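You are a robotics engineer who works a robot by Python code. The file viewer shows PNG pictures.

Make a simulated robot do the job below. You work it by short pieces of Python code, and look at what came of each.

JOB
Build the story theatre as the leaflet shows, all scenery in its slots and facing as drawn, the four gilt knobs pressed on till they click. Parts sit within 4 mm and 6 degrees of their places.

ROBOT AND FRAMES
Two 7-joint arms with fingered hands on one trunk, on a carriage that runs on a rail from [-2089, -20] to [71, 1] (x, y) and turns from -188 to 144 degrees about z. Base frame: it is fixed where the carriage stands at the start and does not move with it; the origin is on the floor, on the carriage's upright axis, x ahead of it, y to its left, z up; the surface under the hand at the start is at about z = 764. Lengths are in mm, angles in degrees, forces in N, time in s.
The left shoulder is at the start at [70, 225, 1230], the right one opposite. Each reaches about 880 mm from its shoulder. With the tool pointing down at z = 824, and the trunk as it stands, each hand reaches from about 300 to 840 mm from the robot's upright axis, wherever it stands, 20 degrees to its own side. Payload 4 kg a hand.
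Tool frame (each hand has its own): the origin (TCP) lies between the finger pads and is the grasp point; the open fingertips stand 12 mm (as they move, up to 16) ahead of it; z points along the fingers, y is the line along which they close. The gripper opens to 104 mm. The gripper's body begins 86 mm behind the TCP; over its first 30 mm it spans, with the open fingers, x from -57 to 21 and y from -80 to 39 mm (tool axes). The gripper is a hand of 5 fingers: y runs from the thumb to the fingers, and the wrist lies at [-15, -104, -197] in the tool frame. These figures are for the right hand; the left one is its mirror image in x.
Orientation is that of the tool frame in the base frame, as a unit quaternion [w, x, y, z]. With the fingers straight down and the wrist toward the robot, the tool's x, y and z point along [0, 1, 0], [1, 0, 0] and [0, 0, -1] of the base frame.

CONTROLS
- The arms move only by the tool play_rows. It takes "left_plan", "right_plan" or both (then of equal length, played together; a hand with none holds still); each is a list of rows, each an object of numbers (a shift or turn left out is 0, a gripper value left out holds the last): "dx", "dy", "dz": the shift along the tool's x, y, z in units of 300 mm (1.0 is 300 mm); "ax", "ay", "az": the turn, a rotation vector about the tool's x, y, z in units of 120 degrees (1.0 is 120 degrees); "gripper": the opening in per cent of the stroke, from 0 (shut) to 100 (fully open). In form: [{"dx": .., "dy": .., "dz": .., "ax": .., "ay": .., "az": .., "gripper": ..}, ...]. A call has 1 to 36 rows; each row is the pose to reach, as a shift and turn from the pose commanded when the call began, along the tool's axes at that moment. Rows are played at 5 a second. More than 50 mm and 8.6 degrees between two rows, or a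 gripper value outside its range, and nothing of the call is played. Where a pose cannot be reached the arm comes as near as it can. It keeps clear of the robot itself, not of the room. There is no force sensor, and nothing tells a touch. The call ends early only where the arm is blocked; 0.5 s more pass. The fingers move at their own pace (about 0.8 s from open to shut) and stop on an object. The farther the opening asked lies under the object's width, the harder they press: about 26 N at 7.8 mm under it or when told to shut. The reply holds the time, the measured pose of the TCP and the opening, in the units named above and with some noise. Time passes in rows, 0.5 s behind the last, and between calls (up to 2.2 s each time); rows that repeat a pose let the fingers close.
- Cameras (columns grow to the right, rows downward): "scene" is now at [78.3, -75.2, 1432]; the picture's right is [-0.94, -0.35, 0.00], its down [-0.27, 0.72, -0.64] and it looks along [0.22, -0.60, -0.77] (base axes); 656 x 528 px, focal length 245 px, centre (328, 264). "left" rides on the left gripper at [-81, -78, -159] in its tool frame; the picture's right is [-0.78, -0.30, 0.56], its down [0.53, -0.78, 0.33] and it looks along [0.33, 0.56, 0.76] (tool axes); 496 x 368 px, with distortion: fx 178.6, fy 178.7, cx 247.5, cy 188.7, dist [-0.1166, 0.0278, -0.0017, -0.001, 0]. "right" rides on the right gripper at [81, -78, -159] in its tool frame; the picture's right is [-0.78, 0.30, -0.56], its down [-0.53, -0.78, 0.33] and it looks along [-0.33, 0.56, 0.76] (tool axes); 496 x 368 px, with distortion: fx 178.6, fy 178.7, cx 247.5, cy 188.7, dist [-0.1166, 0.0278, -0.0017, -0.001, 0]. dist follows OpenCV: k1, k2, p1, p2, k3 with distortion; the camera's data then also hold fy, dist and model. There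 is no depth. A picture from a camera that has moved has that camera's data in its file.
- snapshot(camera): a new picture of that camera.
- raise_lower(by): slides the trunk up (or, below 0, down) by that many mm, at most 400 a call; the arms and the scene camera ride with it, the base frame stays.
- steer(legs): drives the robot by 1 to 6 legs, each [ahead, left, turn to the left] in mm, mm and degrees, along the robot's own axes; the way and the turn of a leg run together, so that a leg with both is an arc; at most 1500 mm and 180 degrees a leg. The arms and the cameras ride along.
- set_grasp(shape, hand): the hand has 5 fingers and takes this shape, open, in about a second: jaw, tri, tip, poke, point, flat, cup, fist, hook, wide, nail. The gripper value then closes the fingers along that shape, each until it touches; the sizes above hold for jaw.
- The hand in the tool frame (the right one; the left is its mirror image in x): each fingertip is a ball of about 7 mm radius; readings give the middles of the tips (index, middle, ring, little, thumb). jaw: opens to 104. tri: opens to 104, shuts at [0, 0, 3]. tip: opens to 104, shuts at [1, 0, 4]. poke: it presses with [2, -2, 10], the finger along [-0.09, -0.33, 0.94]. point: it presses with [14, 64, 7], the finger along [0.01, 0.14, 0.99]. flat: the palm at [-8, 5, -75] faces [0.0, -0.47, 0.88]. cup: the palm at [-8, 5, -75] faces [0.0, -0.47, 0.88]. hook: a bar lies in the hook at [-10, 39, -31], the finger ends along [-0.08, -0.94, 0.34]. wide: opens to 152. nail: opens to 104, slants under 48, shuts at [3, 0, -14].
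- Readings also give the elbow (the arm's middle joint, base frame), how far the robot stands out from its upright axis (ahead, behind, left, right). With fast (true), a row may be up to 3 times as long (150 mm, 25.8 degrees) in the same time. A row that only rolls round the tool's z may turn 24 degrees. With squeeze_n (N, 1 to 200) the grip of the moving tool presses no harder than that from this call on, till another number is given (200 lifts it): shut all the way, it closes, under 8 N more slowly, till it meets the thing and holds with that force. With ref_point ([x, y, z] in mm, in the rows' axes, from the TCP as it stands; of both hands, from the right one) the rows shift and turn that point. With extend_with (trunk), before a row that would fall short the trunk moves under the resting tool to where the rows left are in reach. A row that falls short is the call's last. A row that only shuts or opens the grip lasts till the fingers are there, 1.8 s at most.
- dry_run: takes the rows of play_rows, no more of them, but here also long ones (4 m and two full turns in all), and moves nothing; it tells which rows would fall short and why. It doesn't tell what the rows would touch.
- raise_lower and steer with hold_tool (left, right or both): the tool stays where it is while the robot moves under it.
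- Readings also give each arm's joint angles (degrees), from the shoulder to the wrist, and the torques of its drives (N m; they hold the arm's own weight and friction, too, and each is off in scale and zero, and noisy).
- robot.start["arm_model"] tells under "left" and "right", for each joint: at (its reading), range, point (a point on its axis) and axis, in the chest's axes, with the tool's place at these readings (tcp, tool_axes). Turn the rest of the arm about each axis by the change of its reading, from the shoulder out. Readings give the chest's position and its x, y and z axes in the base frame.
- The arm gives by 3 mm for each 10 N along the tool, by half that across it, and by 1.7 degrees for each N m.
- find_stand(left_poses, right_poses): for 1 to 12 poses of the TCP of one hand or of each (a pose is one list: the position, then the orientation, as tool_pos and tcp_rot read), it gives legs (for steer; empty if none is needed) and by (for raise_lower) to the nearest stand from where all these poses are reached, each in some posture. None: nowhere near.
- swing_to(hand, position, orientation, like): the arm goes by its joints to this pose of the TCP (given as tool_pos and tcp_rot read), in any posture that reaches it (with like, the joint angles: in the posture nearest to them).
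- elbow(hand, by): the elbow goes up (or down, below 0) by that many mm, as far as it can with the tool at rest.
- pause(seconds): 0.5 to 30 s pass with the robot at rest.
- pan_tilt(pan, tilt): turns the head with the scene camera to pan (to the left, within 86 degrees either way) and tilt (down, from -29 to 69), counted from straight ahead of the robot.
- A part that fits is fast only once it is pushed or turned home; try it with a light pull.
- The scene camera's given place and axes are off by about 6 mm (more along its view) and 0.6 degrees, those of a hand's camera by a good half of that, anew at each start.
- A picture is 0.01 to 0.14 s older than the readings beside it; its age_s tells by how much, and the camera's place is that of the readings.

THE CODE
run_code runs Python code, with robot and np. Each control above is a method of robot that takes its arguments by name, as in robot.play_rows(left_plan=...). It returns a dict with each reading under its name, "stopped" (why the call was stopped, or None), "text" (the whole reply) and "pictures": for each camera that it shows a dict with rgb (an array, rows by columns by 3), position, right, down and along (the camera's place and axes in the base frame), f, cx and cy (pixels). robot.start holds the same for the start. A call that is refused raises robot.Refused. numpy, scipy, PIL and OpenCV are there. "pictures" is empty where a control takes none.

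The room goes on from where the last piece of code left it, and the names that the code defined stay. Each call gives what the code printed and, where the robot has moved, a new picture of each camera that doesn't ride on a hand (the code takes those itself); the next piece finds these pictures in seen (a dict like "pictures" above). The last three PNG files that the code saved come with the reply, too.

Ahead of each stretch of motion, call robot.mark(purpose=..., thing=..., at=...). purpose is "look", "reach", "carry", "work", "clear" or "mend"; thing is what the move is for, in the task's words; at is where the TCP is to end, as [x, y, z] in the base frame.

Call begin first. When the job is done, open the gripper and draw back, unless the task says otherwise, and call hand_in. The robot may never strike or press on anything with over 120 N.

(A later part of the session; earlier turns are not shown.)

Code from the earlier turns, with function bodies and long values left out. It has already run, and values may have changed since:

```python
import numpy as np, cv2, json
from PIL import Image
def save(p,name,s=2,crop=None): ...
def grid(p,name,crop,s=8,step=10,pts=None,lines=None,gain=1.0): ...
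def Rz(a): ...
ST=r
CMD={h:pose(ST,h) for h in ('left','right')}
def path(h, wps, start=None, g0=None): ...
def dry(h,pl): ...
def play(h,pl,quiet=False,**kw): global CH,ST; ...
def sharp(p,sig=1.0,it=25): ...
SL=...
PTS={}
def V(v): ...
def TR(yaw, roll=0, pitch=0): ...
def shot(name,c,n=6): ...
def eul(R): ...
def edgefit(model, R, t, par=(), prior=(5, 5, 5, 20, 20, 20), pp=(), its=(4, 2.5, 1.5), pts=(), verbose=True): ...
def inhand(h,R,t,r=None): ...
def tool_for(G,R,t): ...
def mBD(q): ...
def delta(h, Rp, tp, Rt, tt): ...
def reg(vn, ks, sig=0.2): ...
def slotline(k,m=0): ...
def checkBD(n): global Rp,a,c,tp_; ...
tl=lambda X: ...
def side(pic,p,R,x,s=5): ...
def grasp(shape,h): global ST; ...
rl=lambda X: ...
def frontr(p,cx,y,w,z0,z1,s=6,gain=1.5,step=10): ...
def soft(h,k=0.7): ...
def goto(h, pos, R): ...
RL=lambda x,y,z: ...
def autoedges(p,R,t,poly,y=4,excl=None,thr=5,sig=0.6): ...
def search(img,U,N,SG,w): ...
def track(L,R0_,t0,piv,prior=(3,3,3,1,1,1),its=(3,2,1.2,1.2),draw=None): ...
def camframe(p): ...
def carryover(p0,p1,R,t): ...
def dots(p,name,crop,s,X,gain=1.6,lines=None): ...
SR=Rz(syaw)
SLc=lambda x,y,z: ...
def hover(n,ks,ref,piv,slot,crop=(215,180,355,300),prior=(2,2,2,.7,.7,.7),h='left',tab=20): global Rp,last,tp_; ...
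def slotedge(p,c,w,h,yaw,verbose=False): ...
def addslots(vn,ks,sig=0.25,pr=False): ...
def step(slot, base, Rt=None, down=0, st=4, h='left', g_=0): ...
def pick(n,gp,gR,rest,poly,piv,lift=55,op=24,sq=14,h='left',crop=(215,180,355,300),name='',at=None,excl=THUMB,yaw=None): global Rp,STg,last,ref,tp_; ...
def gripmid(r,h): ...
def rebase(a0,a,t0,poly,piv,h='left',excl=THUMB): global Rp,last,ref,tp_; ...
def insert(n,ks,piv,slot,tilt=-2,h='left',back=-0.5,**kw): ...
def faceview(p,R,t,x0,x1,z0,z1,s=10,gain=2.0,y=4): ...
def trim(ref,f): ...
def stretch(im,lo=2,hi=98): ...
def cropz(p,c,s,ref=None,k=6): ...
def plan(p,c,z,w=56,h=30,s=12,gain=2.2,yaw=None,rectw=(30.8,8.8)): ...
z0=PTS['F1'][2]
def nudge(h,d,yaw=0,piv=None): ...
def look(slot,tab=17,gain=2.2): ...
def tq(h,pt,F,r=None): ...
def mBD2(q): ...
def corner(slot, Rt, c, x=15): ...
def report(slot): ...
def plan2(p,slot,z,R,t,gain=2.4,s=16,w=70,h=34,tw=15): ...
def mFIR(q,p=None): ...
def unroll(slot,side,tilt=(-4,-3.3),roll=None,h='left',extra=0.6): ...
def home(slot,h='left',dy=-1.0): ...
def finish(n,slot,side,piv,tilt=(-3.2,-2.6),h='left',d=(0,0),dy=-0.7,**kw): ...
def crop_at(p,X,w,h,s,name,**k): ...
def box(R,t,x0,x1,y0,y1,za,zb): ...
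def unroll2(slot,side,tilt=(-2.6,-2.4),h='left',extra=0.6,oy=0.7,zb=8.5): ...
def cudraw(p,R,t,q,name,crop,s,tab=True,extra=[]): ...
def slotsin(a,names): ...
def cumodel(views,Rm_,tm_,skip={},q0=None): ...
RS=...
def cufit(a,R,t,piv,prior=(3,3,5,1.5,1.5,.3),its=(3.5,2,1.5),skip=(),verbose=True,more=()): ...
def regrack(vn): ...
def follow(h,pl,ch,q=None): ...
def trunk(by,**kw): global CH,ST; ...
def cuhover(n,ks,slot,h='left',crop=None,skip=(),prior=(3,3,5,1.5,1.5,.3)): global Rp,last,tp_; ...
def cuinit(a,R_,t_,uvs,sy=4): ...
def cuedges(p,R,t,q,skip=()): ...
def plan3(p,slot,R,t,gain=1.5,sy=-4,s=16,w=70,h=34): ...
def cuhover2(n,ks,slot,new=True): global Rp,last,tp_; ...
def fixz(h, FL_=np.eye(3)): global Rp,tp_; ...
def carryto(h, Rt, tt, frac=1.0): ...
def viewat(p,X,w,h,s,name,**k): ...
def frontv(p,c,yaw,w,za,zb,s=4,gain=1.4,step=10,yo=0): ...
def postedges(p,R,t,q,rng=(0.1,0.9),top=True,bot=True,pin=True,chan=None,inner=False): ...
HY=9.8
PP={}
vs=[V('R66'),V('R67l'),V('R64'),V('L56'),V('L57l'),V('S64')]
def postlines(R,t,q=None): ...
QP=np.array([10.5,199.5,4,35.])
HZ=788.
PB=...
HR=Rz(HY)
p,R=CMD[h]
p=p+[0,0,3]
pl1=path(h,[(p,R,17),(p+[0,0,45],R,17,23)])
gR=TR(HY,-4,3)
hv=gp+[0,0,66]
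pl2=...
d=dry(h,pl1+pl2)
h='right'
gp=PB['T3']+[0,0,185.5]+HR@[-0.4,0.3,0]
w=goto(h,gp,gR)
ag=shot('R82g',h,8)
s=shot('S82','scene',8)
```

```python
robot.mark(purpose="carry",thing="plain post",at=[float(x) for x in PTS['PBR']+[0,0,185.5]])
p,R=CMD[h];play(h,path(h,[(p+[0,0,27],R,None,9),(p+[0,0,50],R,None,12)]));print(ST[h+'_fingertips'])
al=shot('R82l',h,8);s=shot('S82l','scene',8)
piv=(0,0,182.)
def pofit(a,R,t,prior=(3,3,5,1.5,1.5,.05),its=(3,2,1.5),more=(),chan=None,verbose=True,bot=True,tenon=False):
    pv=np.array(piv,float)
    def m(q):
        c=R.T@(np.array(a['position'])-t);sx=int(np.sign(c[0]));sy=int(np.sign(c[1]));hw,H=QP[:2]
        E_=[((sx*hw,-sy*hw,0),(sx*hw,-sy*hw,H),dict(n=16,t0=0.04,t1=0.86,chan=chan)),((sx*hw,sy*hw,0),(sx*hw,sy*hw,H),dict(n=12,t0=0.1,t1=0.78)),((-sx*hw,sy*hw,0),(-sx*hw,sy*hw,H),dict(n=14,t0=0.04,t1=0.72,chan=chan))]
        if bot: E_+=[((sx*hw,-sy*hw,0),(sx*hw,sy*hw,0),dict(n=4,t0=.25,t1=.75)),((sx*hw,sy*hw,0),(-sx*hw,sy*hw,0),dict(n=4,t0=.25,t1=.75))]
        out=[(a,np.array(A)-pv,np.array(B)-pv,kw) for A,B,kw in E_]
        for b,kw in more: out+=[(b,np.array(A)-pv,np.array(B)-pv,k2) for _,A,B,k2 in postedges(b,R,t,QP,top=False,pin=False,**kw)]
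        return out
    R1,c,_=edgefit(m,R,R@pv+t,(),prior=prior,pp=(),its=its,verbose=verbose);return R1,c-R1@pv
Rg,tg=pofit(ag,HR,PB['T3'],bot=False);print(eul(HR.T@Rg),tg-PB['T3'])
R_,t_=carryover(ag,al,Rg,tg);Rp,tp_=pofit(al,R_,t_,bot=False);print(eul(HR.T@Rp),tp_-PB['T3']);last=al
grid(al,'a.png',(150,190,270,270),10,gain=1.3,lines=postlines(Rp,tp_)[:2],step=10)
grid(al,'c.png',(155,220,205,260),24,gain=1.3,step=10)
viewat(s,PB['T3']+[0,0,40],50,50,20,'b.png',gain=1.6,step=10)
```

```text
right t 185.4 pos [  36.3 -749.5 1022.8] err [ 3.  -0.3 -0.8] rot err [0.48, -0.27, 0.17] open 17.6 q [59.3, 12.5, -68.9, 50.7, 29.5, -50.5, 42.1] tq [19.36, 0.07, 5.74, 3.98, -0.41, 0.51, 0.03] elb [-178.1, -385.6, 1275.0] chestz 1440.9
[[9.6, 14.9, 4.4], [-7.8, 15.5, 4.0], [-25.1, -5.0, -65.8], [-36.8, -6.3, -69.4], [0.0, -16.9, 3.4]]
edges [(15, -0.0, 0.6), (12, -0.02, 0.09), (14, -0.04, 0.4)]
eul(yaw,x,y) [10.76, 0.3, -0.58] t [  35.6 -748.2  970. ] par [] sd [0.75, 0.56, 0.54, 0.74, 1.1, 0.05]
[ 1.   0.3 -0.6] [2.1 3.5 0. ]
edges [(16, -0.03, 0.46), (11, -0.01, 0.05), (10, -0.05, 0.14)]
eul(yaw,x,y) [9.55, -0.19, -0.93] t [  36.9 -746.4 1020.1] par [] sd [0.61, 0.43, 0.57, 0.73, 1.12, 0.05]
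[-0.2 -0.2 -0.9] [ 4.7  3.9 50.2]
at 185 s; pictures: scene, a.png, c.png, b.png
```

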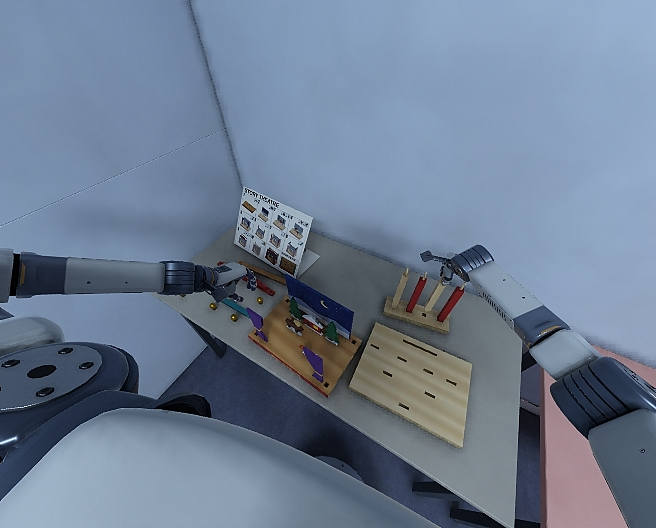

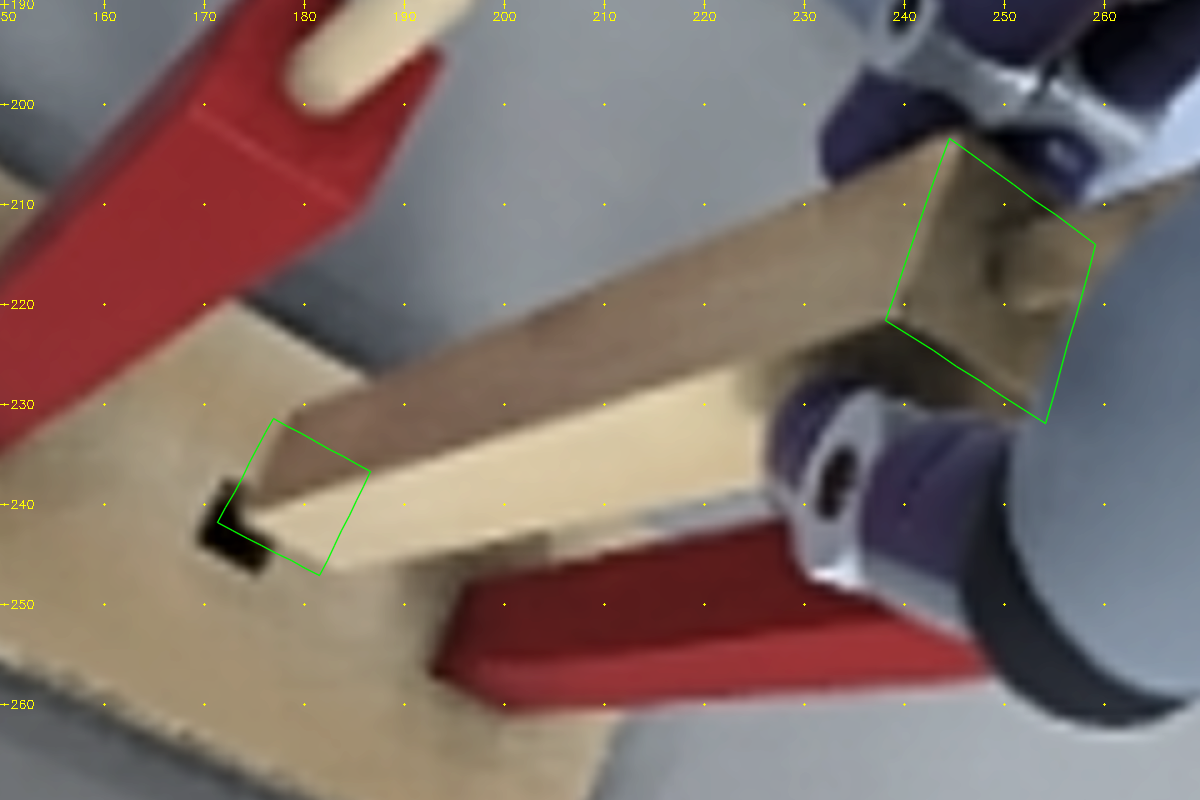

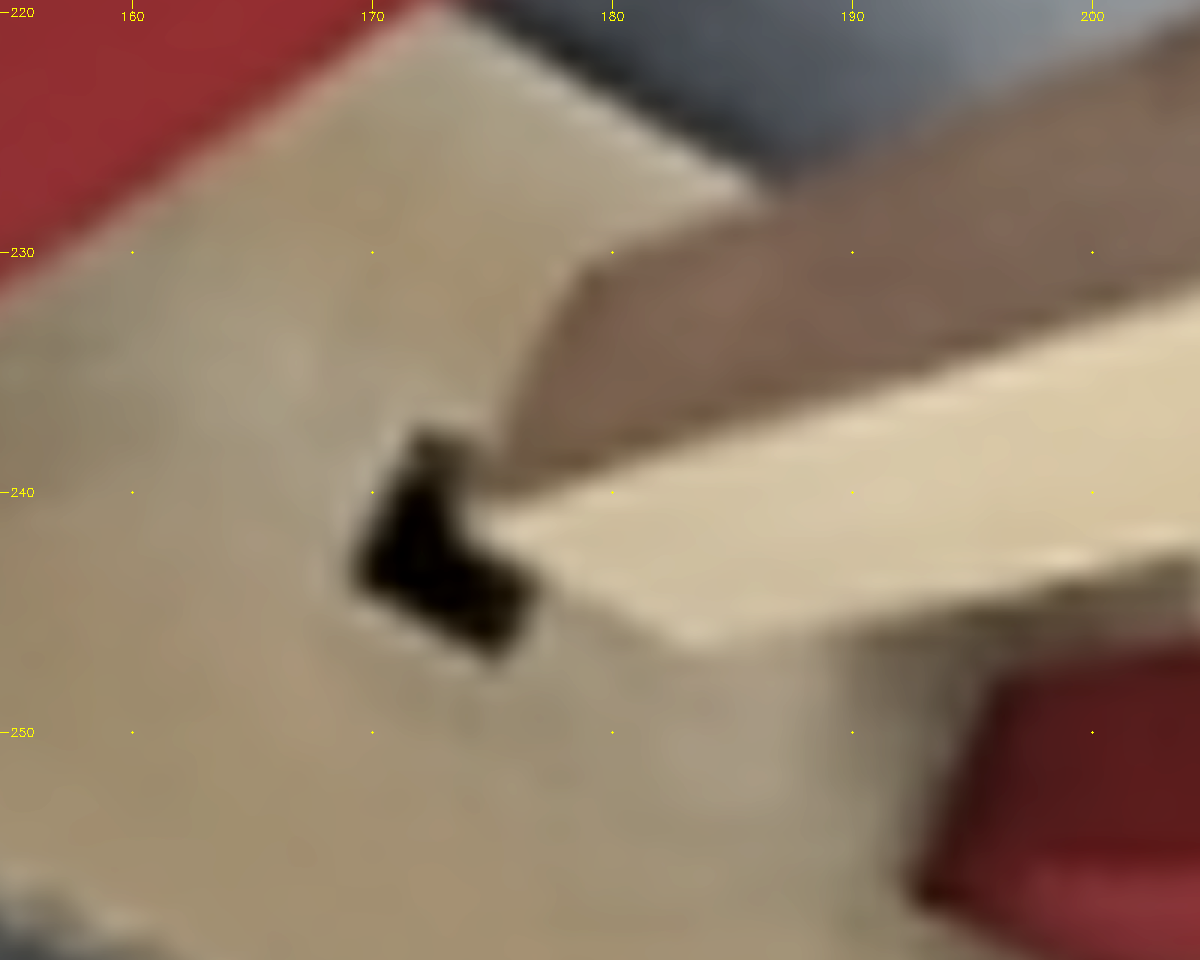

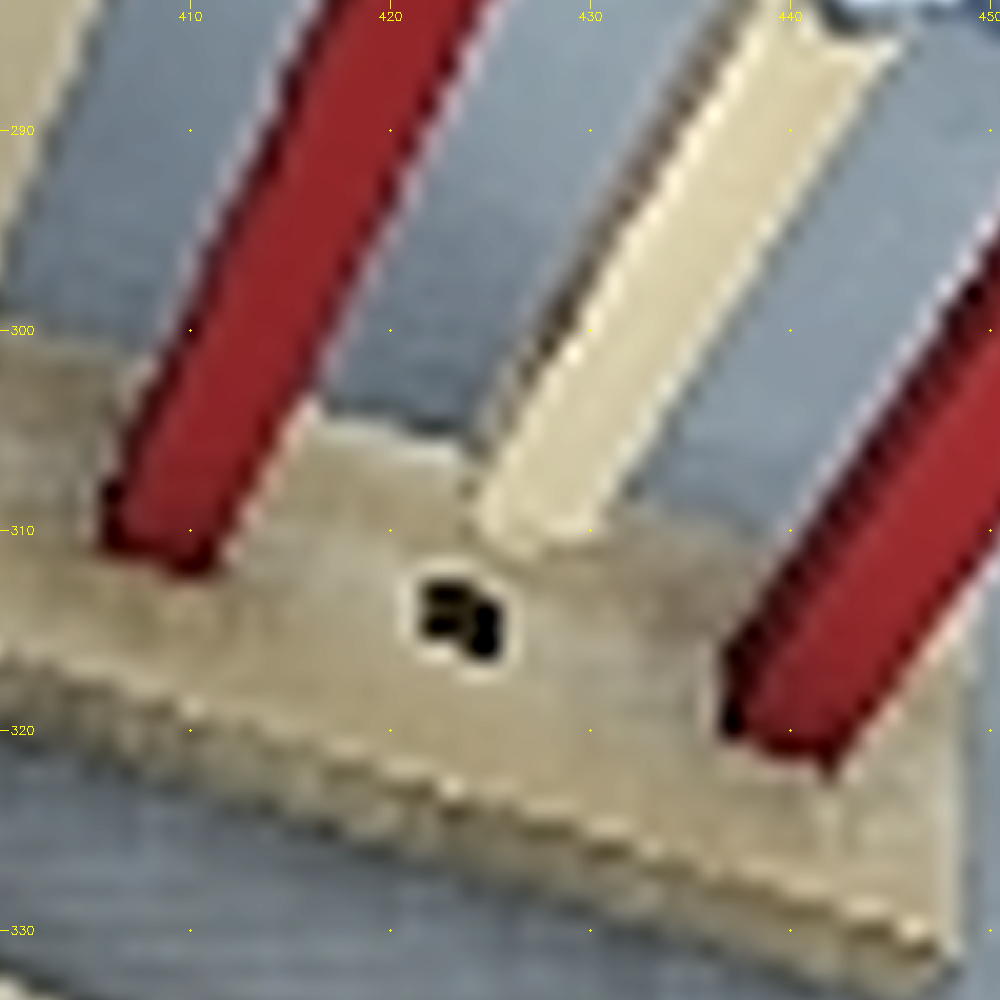

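```python
def pofit(a,R,t,prior=(3,3,5,1.5,1.5,.05),its=(3,2,1.5),more=(),chan=None,verbose=True,bot=True,top=True,pts=()):
    pv=np.array(piv,float)
    def m(q):
        c=R.T@(np.array(a['position'])-t);sx=int(np.sign(c[0]));sy=int(np.sign(c[1]));hw,H=QP[:2]
        E_=[((sx*hw,-sy*hw,0),(sx*hw,-sy*hw,H),dict(n=16,t0=0.06,t1=0.86,chan=chan)),((sx*hw,sy*hw,0),(sx*hw,sy*hw,H),dict(n=12,t0=0.1,t1=0.78)),((-sx*hw,sy*hw,0),(-sx*hw,sy*hw,H),dict(n=14,t0=0.06,t1=0.72,chan=chan))]
        if bot: E_+=[((sx*hw,-sy*hw,0),(sx*hw,sy*hw,0),dict(n=8,t0=.2,t1=.8)),((sx*hw,sy*hw,0),(-sx*hw,sy*hw,0),dict(n=8,t0=.2,t1=.8))]
        if top: E_+=[((sx*hw,-sy*hw,H),(-sx*hw,-sy*hw,H),dict(n=6,t0=.15,t1=.8)),((sx*hw,sy*hw,H),(-sx*hw,sy*hw,H),dict(n=6,t0=.15,t1=.7))]
        out=[(a,np.array(A)-pv,np.array(B)-pv,kw) for A,B,kw in E_]
        for b,kw in more: out+=[(b,np.array(A)-pv,np.array(B)-pv,k2) for _,A,B,k2 in postedges(b,R,t,QP,top=False,pin=False,**kw)]
        return out
    R1,c,_=edgefit(m,R,R@pv+t,(),prior=prior,pp=(),its=its,verbose=verbose,pts=[(p,np.array(X)-pv,uv) for p,X,uv in pts]);return R1,c-R1@pv
for hw in(10.5,10.2,10.0):
    QP[0]=hw;R_,t_=carryover(ag,al,HR,PB['T3']);Rp,tp_=pofit(al,R_,t_,its=(2,1.5));print(hw,eul(HR.T@Rp),tp_-PB['T3'])
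QP[0]=10.2;Rp,tp_=pofit(al,R_,t_,its=(2,1.5))
grid(al,'a.png',(150,190,270,270),10,gain=1.3,lines=postlines(Rp,tp_)[:2],step=10)
s=V('S82l');viewat(s,PB['T3']+[0,0,40],30,30,30,'b.png',gain=1.6,step=10,lines=postlines(Rp,tp_)[:1]+box(Rp,tp_,-7,7,-7,7,-17,-17)[:1])
print(SL['PBR'],PTS['PBR'])
```

```text
edges [(16, 0.17, 0.44), (12, -0.02, 0.05), (14, -0.23, 0.15), (6, 0.01, 0.13), (8, 0.04, 0.11), (4, 0.74, 0.27), (6, -0.15, 0.07)]
eul(yaw,x,y) [9.53, -0.42, -0.51] t [  36.1 -747.9 1020.1] par [] sd [0.07, 0.11, 0.5, 0.23, 0.16, 0.05]
10.5 [-0.3 -0.4 -0.5] [ 2.7  1.5 50.2]
edges [(16, 0.33, 0.35), (12, -0.03, 0.09), (14, -0.53, 0.2), (6, 0.0, 0.17), (8, 0.08, 0.09), (5, 1.24, 1.11), (6, -0.09, 0.09)]
eul(yaw,x,y) [9.81, -0.41, -0.37] t [  36.7 -747.4 1020.1] par [] sd [0.07, 0.12, 0.59, 0.27, 0.16, 0.05]
10.2 [ 0.  -0.4 -0.4] [ 2.9  1.9 50.2]
edges [(15, 0.44, 0.12), (12, -0.04, 0.13), (14, -0.72, 0.25), (7, -0.02, 0.18), (8, 0.09, 0.08), (5, 1.56, 1.1), (6, -0.07, 0.1)]
eul(yaw,x,y) [10.07, -0.41, -0.26] t [  37.2 -747.1 1020.1] par [] sd [0.07, 0.13, 0.67, 0.31, 0.16, 0.05]
10.0 [ 0.3 -0.4 -0.3] [ 3.   2.1 50.2]
edges [(16, 0.33, 0.35), (12, -0.03, 0.09), (14, -0.53, 0.2), (6, 0.0, 0.17), (8, 0.08, 0.09), (5, 1.24, 1.11), (6, -0.09, 0.09)]
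eul(yaw,x,y) [9.81, -0.41, -0.37] t [  36.7 -747.4 1020.1] par [] sd [0.07, 0.12, 0.59, 0.27, 0.16, 0.05]
(223.5, -503, 15, 15) [ 225.1 -505.5  792. ]
at 185 s; pictures: a.png, b.png
```

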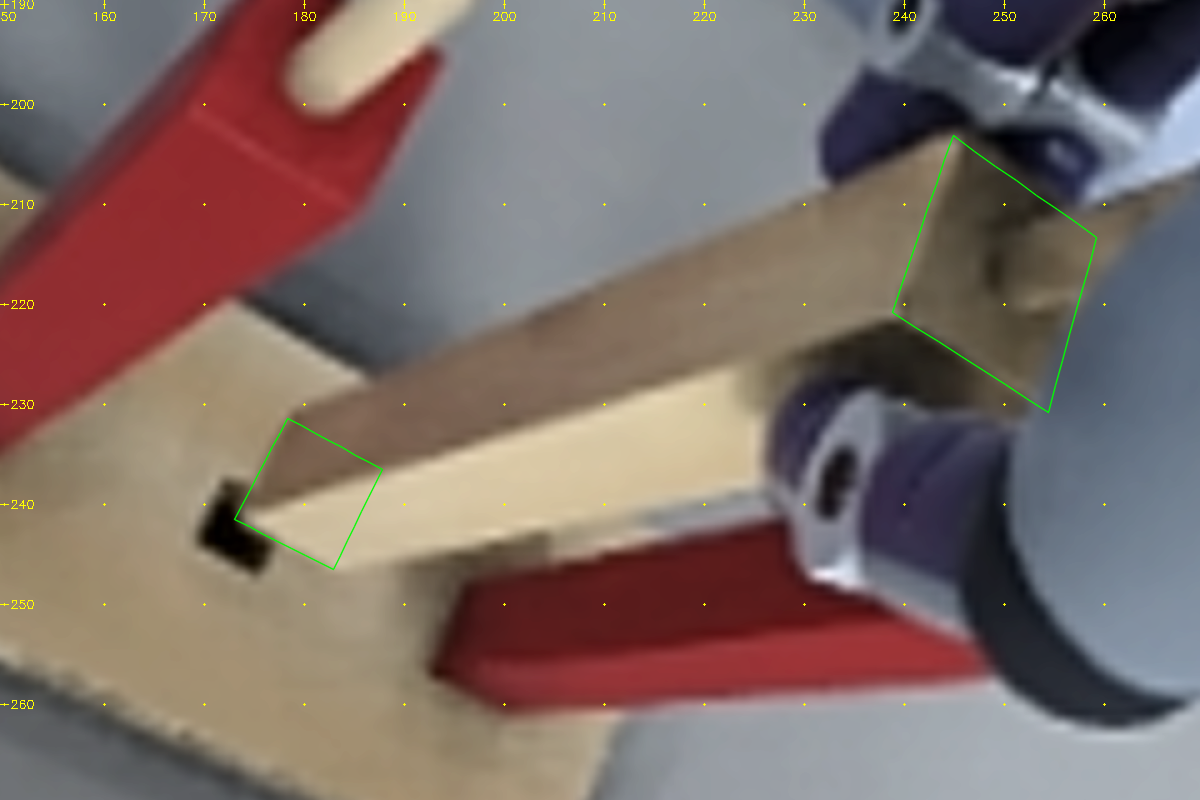

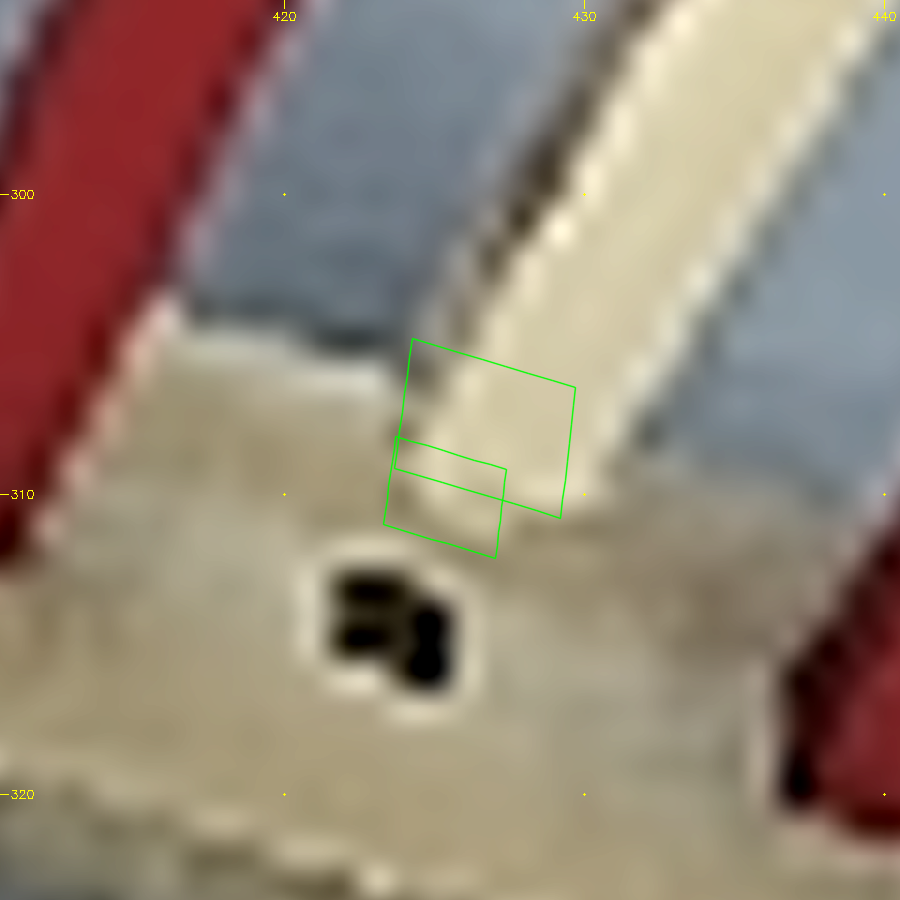

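```python
def pofit(a,R,t,prior=(3,3,5,1.5,1.5,.05),its=(3,2,1.5),more=(),chan=None,verbose=True,bot=True,top=True,pts=(),free=False):
    pv=np.array(piv,float)
    def m(q):
        c=R.T@(np.array(a['position'])-t);sx=int(np.sign(c[0]));sy=int(np.sign(c[1]));hw,H=q if free else QP[:2]
        E_=[((sx*hw,-sy*hw,0),(sx*hw,-sy*hw,H),dict(n=16,t0=0.06,t1=0.84,chan=chan)),((sx*hw,sy*hw,0),(sx*hw,sy*hw,H),dict(n=12,t0=0.1,t1=0.78)),((-sx*hw,sy*hw,0),(-sx*hw,sy*hw,H),dict(n=14,t0=0.06,t1=0.72,chan=chan))]
        if bot: E_+=[((sx*hw,-sy*hw,0),(sx*hw,sy*hw,0),dict(n=8,t0=.18,t1=.5)),((sx*hw,sy*hw,0),(-sx*hw,sy*hw,0),dict(n=8,t0=.55,t1=.82))]
        if top: E_+=[((sx*hw,-sy*hw,H),(-sx*hw,-sy*hw,H),dict(n=6,t0=.15,t1=.8)),((sx*hw,sy*hw,H),(-sx*hw,sy*hw,H),dict(n=6,t0=.15,t1=.7))]
        out=[(a,np.array(A)-pv,np.array(B)-pv,kw) for A,B,kw in E_]
        for b,kw in more: out+=[(b,np.array(A)-pv,np.array(B)-pv,k2) for _,A,B,k2 in postedges(b,R,t,QP,top=False,pin=False,**kw)]
        return out
    R1,c,q=edgefit(m,R,R@pv+t,QP[:2] if free else (),prior=prior,pp=(1,2) if free else (),its=its,verbose=verbose,pts=[(p,np.array(X)-pv,uv) for p,X,uv in pts]);return R1,c-R1@pv
QP[0]=11;R_,t_=carryover(ag,al,HR,PB['T3']);Rp,tp_=pofit(al,R_,t_,its=(2,1.5),free=True);print(eul(HR.T@Rp),tp_-PB['T3'])
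Rp,tp_=pofit(al,R_,t_,its=(2,1.5));print(eul(HR.T@Rp),tp_-PB['T3'])
Rg,tg=pofit(ag,HR,PB['T3'],its=(2,1.5),chan=None);print('in hole',eul(HR.T@Rg),tg-PB['T3'])
grid(al,'a.png',(155,220,205,260),24,gain=1.3,step=10,lines=postlines(Rp,tp_)[:1]+box(Rp,tp_,-7,7,-7,7,-17,-17)[:1]+box(HR,PB['T3'],-7.4,7.4,-7.4,7.4,0,0)[:1])
grid(ag,'b.png',(155,220,205,260),24,gain=1.3,step=10,lines=postlines(Rg,tg)[:1])
```

```text
edges [(16, -0.09, 0.43), (12, 0.02, 0.09), (14, 0.05, 0.1), (8, -0.02, 0.04), (8, -0.02, 0.03), (3, 1.75, 0.91), (6, -0.15, 0.06)]
eul(yaw,x,y) [9.39, -0.72, -0.43] t [  36.  -747.5 1020.1] par [ 10.8 201. ] sd [0.29, 0.23, 0.46, 0.75, 0.98, 0.05, 0.1, 1.6]
[-0.4 -0.7 -0.4] [ 2.5  0.9 50.2]
edges [(16, -0.21, 0.41), (12, 0.01, 0.1), (14, 0.23, 0.11), (8, -0.04, 0.03), (8, -0.04, 0.03), (2, 0.8, 0.86), (6, -0.09, 0.06)]
eul(yaw,x,y) [9.26, -0.52, -0.69] t [  35.1 -748.5 1020.1] par [] sd [0.06, 0.1, 0.47, 0.24, 0.14, 0.05]
[-0.5 -0.5 -0.7] [ 2.3  0.6 50.2]
edges [(16, -0.36, 0.68), (12, 0.14, 0.43), (14, -0.23, 0.21), (8, -0.47, 0.03), (8, 0.59, 0.03), (5, -0.05, 0.73), (6, -0.21, 0.56)]
eul(yaw,x,y) [13.05, 0.05, -1.17] t [  33.2 -750.7  970. ] par [] sd [0.14, 0.18, 0.73, 0.31, 0.21, 0.05]
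in hole [ 3.3  0.1 -1.2] [1.6 0.7 0. ]
at 185 s; pictures: a.png, b.png
```

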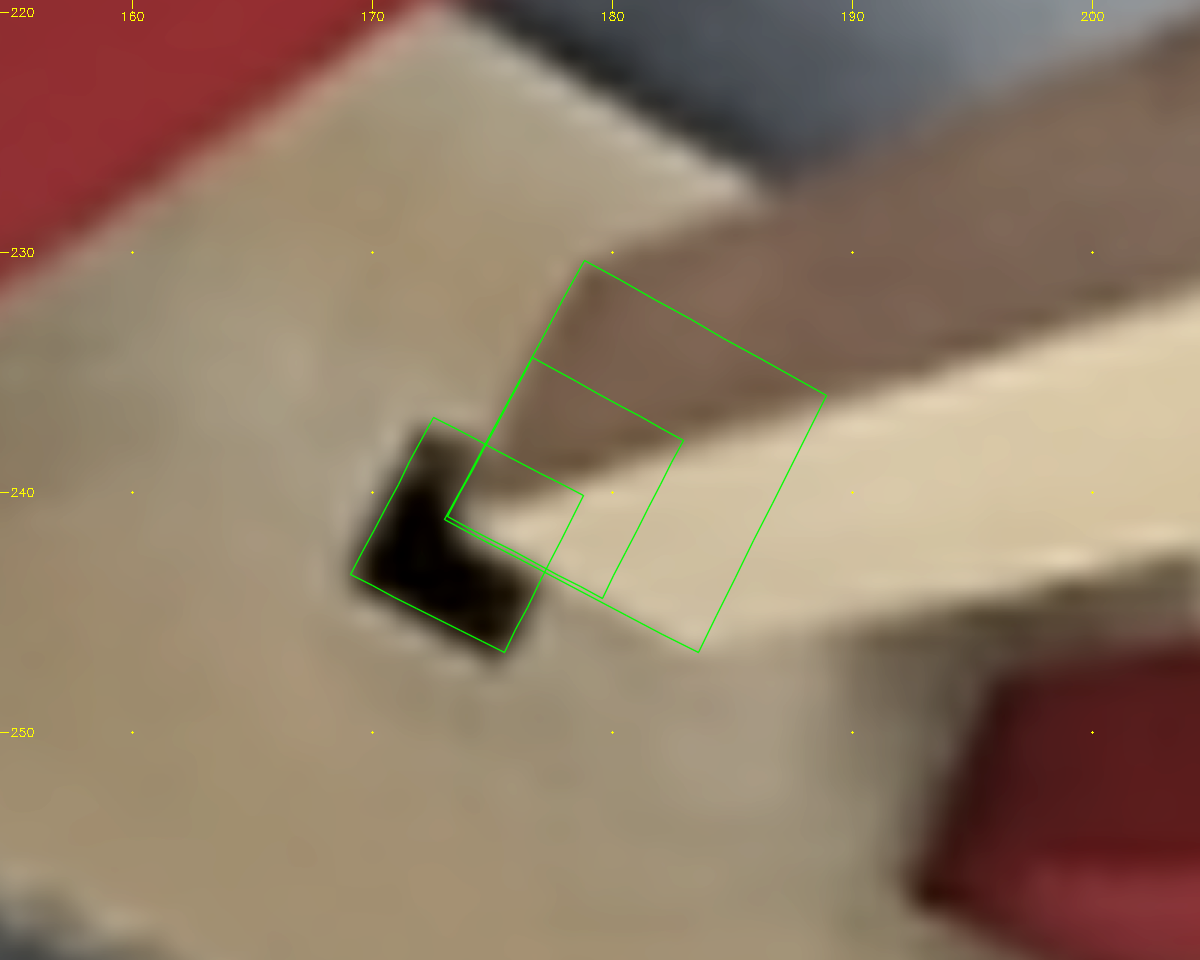

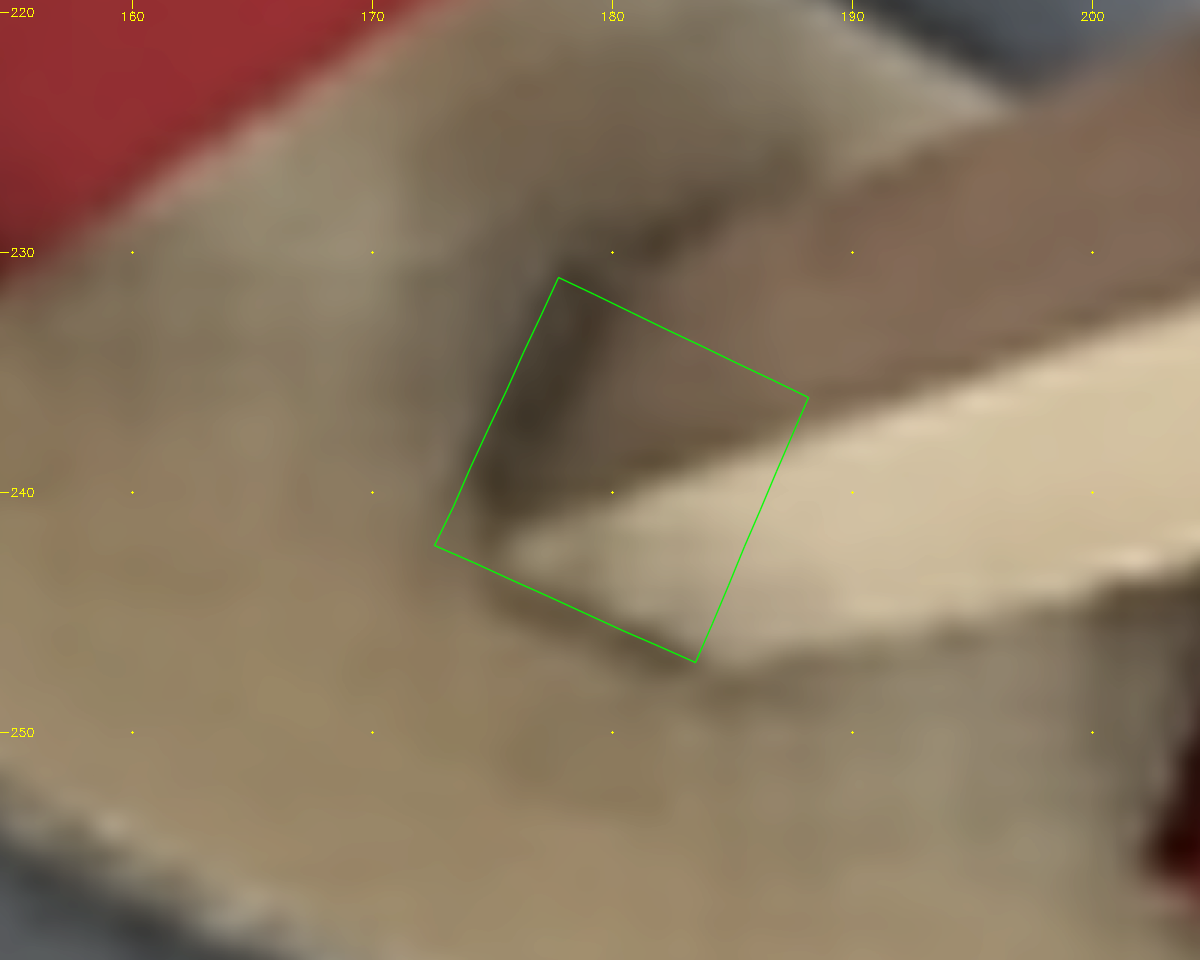

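```python
QP[0]=10.85;Rp,tp_=pofit(al,Rp,tp_,its=(1.5,1.5));last=al
G=inhand(h,Rp,tp_);zg=G[0]@piv+G[1];print(zg);soft(h);slot='PBR';TL=17
W=[(*tool_for(G,Rz(8),(42,-690,842)),None,32),(*tool_for(G,Rz(0),(150,-570,842)),None,42),(*tool_for(G,SR,PTS[slot]+[-12,-3,38]),None,32),(*tool_for(G,SR,PTS[slot]+[-1,0,33]),None,14),(*tool_for(G,SR,PTS[slot]+[-1,0,26]),None,8)]
pl=path(h,W);d=dry(h,pl);print(len(pl),d)
if 'every row' in d:
    play(h,pl);print(ST['right_fingertips'])
    a=shot('R83',h,8);save(a,'c.png',2.4);l=shot('L83','left',8);s=shot('S83','scene',8)
    R_,t_=carryover(last,a,Rp,tp_)
    grid(a,'a.png',(155,220,205,260),24,gain=1.3,step=10,lines=postlines(R_,t_)[:1]+box(SR,PTS[slot],-7.4,7.4,-7.4,7.4,0,0)[:1])
    viewat(sharp(l),PTS[slot]+[0,0,20],40,40,14,'b.png',gain=1.8,step=10);A_=np.array(Image.open('b.png'))
    viewat(s,PTS[slot]+[0,0,20],20,20,28,'b.png',gain=1.6,step=10);Image.fromarray(np.hstack([A_,np.array(Image.open('b.png'))])).save('b.png')
```

```text
edges [(16, -0.1, 0.41), (12, 0.01, 0.08), (14, 0.05, 0.1), (8, -0.03, 0.04), (8, -0.02, 0.03), (3, 0.23, 0.73), (6, -0.12, 0.06)]
eul(yaw,x,y) [9.31, -0.5, -0.67] t [  35.3 -748.4 1020.1] par [] sd [0.06, 0.1, 0.46, 0.22, 0.14, 0.05]
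[-0.6 -1.4  2.6]
11 every row is in reach
right fingertips at the last pose, as now bent (base frame): [[233.0, -522.0, 998.0], [216.0, -521.0, 999.0], [206.0, -498.0, 1069.0], [194.0, -496.0, 1074.0], [227.0, -490.0, 998.0]]
right t 188.1 pos [ 225.  -507.7 1003.1] err [ 0.1 -0.9  0.4] rot err [-0.12, -0.09, 0.0] open 17.6 q [48.9, -4.1, -83.2, 75.3, 8.3, -89.8, 85.8] tq [13.5, -4.99, 6.35, 5.18, -0.78, -0.06, 0.06] elb [-82.9, -342.7, 1219.3] chestz 1440.5
[[8.3, 14.4, 3.9], [-7.8, 15.5, 4.0], [-25.1, -5.0, -65.8], [-36.8, -6.3, -69.4], [0.0, -16.9, 3.4]]
at 188 s; pictures: scene, c.png, a.png, b.png
```

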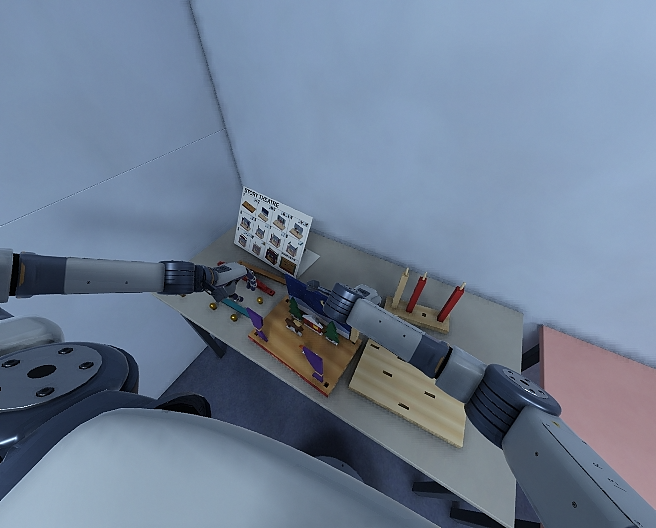

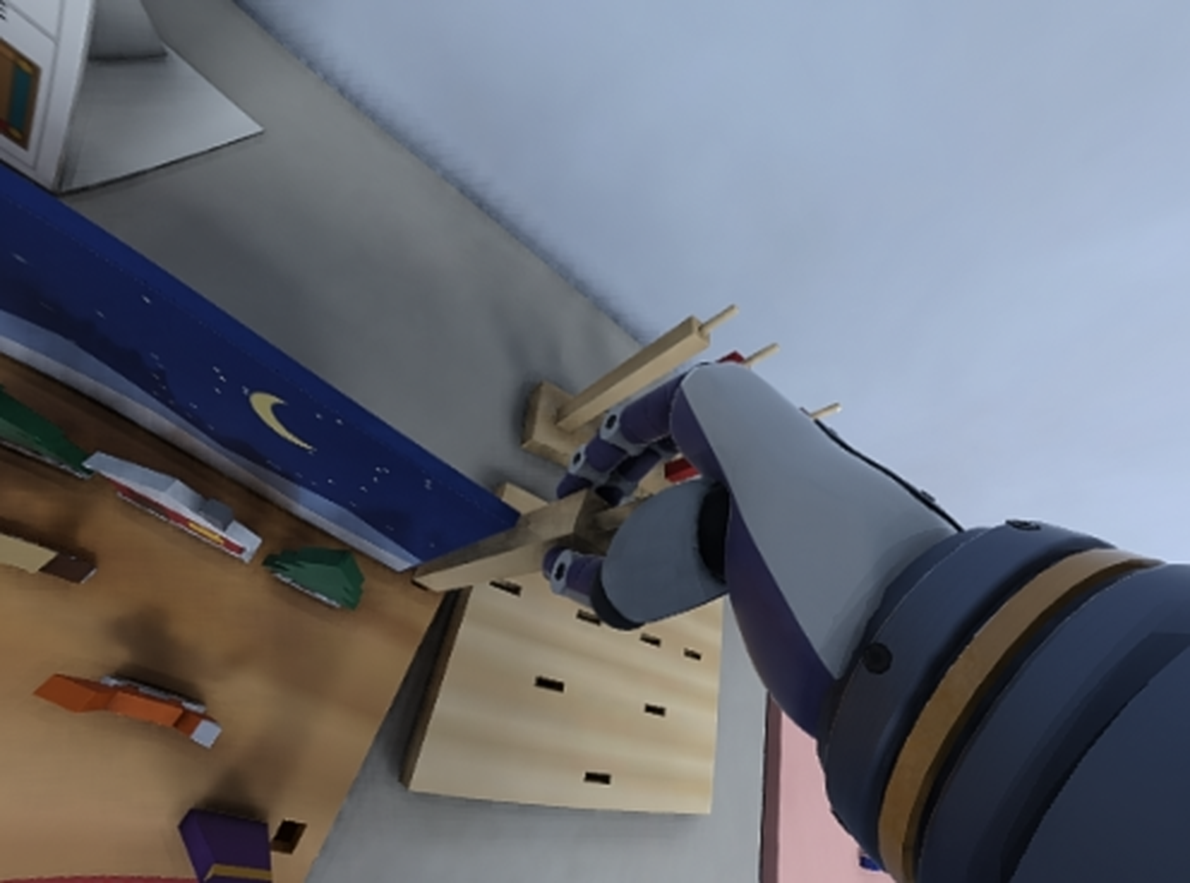

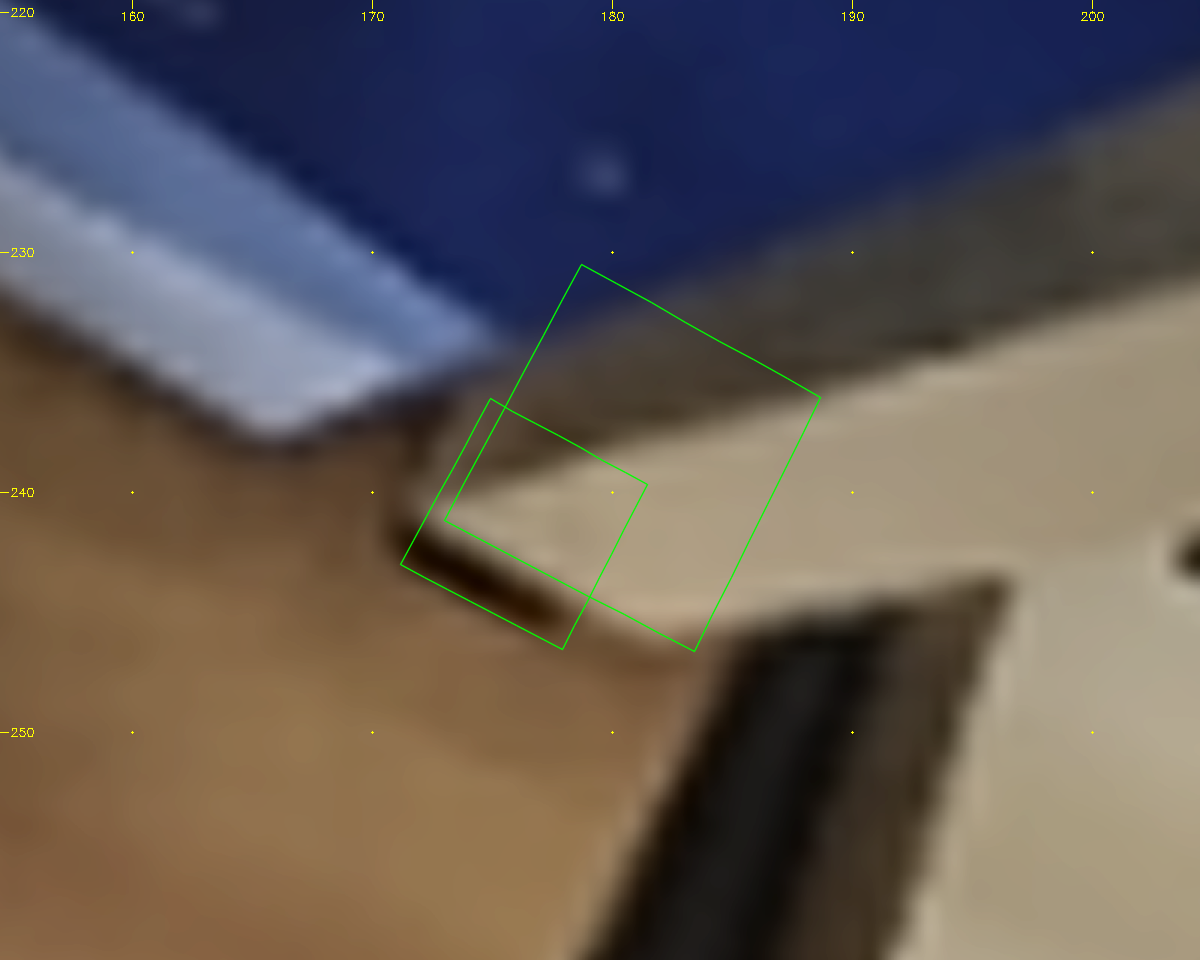

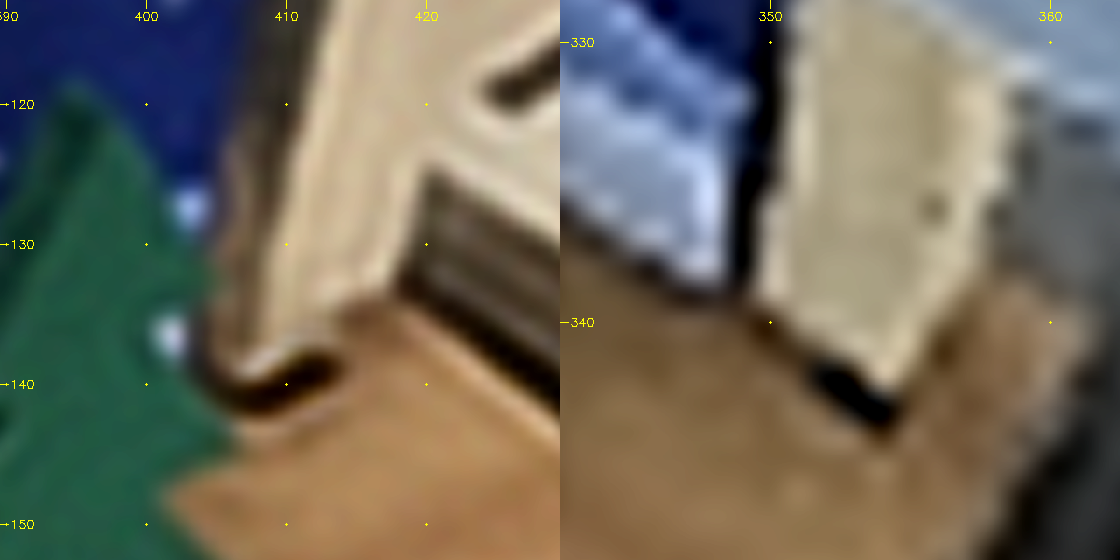

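```python
def pofit(a,R,t,prior=(3,3,5,1.5,1.5,.05),its=(3,2,1.5),more=(),chan=None,verbose=True,pts=(),T={}):
    pv=np.array(piv,float);T0=dict(back=(.06,.84),near=(.08,.78),far=(.06,.72),bs=(.18,.5),bf=(.55,.82),tb=(.15,.8),tf=(.15,.7));T0.update(T)
    def m(q):
        c=R.T@(np.array(a['position'])-t);sx=int(np.sign(c[0]));sy=int(np.sign(c[1]));hw,H=QP[:2];X,Y=sx*hw,sy*hw
        E_=dict(back=((X,-Y,0),(X,-Y,H),14),near=((X,Y,0),(X,Y,H),14),far=((-X,Y,0),(-X,Y,H),14),bs=((X,-Y,0),(X,Y,0),8),bf=((X,Y,0),(-X,Y,0),8),tb=((X,-Y,H),(-X,-Y,H),6),tf=((X,Y,H),(-X,Y,H),6))
        out=[(a,np.array(A)-pv,np.array(B)-pv,dict(n=n,t0=T0[k][0],t1=T0[k][1],chan=chan)) for k,(A,B,n) in E_.items() if T0[k]]
        for b,kw in more: out+=[(b,np.array(A)-pv,np.array(B)-pv,k2) for _,A,B,k2 in postedges(b,R,t,QP,top=False,pin=False,**kw)]
        return out
    R1,c,q=edgefit(m,R,R@pv+t,(),prior=prior,pp=(),its=its,verbose=verbose,pts=[(p,np.array(X)-pv,uv) for p,X,uv in pts]);return R1,c-R1@pv
def planp(p,slot,R,t,gain=1.8,s=16,w=44,h=44,TL_=None):
    im=plan(p,PTS[slot],z0,w=w,h=h,s=s,gain=gain,rectw=(14.8,14.8));c=np.array([*PTS[slot][:2],z0]);o=np.array(p['position'])
    def f(X):
        X=o+(X-o)*(z0-o[2])/(X[2]-o[2]);l=SR.T@(X-c);return (int((w/2-l[0])*s),int((h/2+l[1])*s))
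    hw=QP[0]
    cv2.polylines(im,[np.array([f(R@[x*hw,y*hw,0]+t) for x,y in((1,1),(1,-1),(-1,-1),(-1,1))],np.int32)],True,(255,0,255),1,cv2.LINE_AA)
    for x,y in((1,1),(1,-1),(-1,-1),(-1,1)): cv2.circle(im,f(R@[x*7,y*7,-(TL_ or TL)]+t),3,(0,0,255),-1)
    return im
def prep(slot): print('post eul',eul(SR.T@Rp),'shoulder',SR.T@(tp_-PTS[slot]),'tenon end',SR.T@(tp_+Rp@[0,0,-TL]-PTS[slot]))
a=reg('R83',['PFR']);print(slotsin(a,RS));l=reg('L83',['PBL','PFR']);s=reg('S83',['PFR'])
TB=dict(back=(.8,.86),bs=(.55,.88),bf=(.3,.82))
R_,t_=carryover(last,a,Rp,tp_);Rp,tp_=pofit(a,R_,t_,T=TB);last=a;prep(slot)
Image.fromarray(planp(a,slot,Rp,tp_,s=22)).save('a.png')
Image.fromarray(np.hstack([planp(sharp(l),slot,Rp,tp_,s=10,w=64,h=64,gain=2),planp(s,slot,Rp,tp_,s=10,w=64,h=64,gain=1.7)])).save('b.png')
grid(a,'c.png',(150,190,270,270),10,gain=1.5,lines=postlines(Rp,tp_),step=10)
```

```text
R83 dv [-0.56, 0.09, 0.13, 0.02, 0.08, 0.01] res 0.03
{'f1': ([45.3, 68.7], np.float64(30.8), np.float64(8.0)), 'f2': ([-45.6, 68.6], np.float64(31.8), np.float64(7.8)), 'co': ([-65.9, 138.6], np.float64(31.0), np.float64(7.6)), 'fx': ([-0.8, 208.4], np.float64(30.8), np.float64(7.6)), 'c1': ([144.2, 68.9], np.float64(30.7), np.float64(8.0)), 'c2': ([-119.7, 68.3], np.float64(31.5), np.float64(7.6))}
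L83 dv [0.33, 0.07, 0.02, 0.01, -0.05, 0.03] res 0.15
S83 dv [-0.01, 0.0, -0.0, 0.0, 0.0, -0.0] res 0.0
edges [(14, -0.42, 0.79), (14, 0.02, 0.06), (13, 0.05, 0.56), (6, 0.01, 0.67), (8, -0.02, 0.02), (6, -0.48, 0.35), (5, 0.18, 0.12)]
eul(yaw,x,y) [-2.82, -0.39, -0.6] t [ 226.2 -505.9  999.1] par [] sd [0.06, 0.13, 0.55, 0.31, 0.14, 0.05]
post eul [ 1.  -0.4 -0.6] shoulder [ 3.  -1.6 25. ] tenon end [ 3.1 -1.7  8. ]
at 188 s; pictures: a.png, b.png, c.png
```

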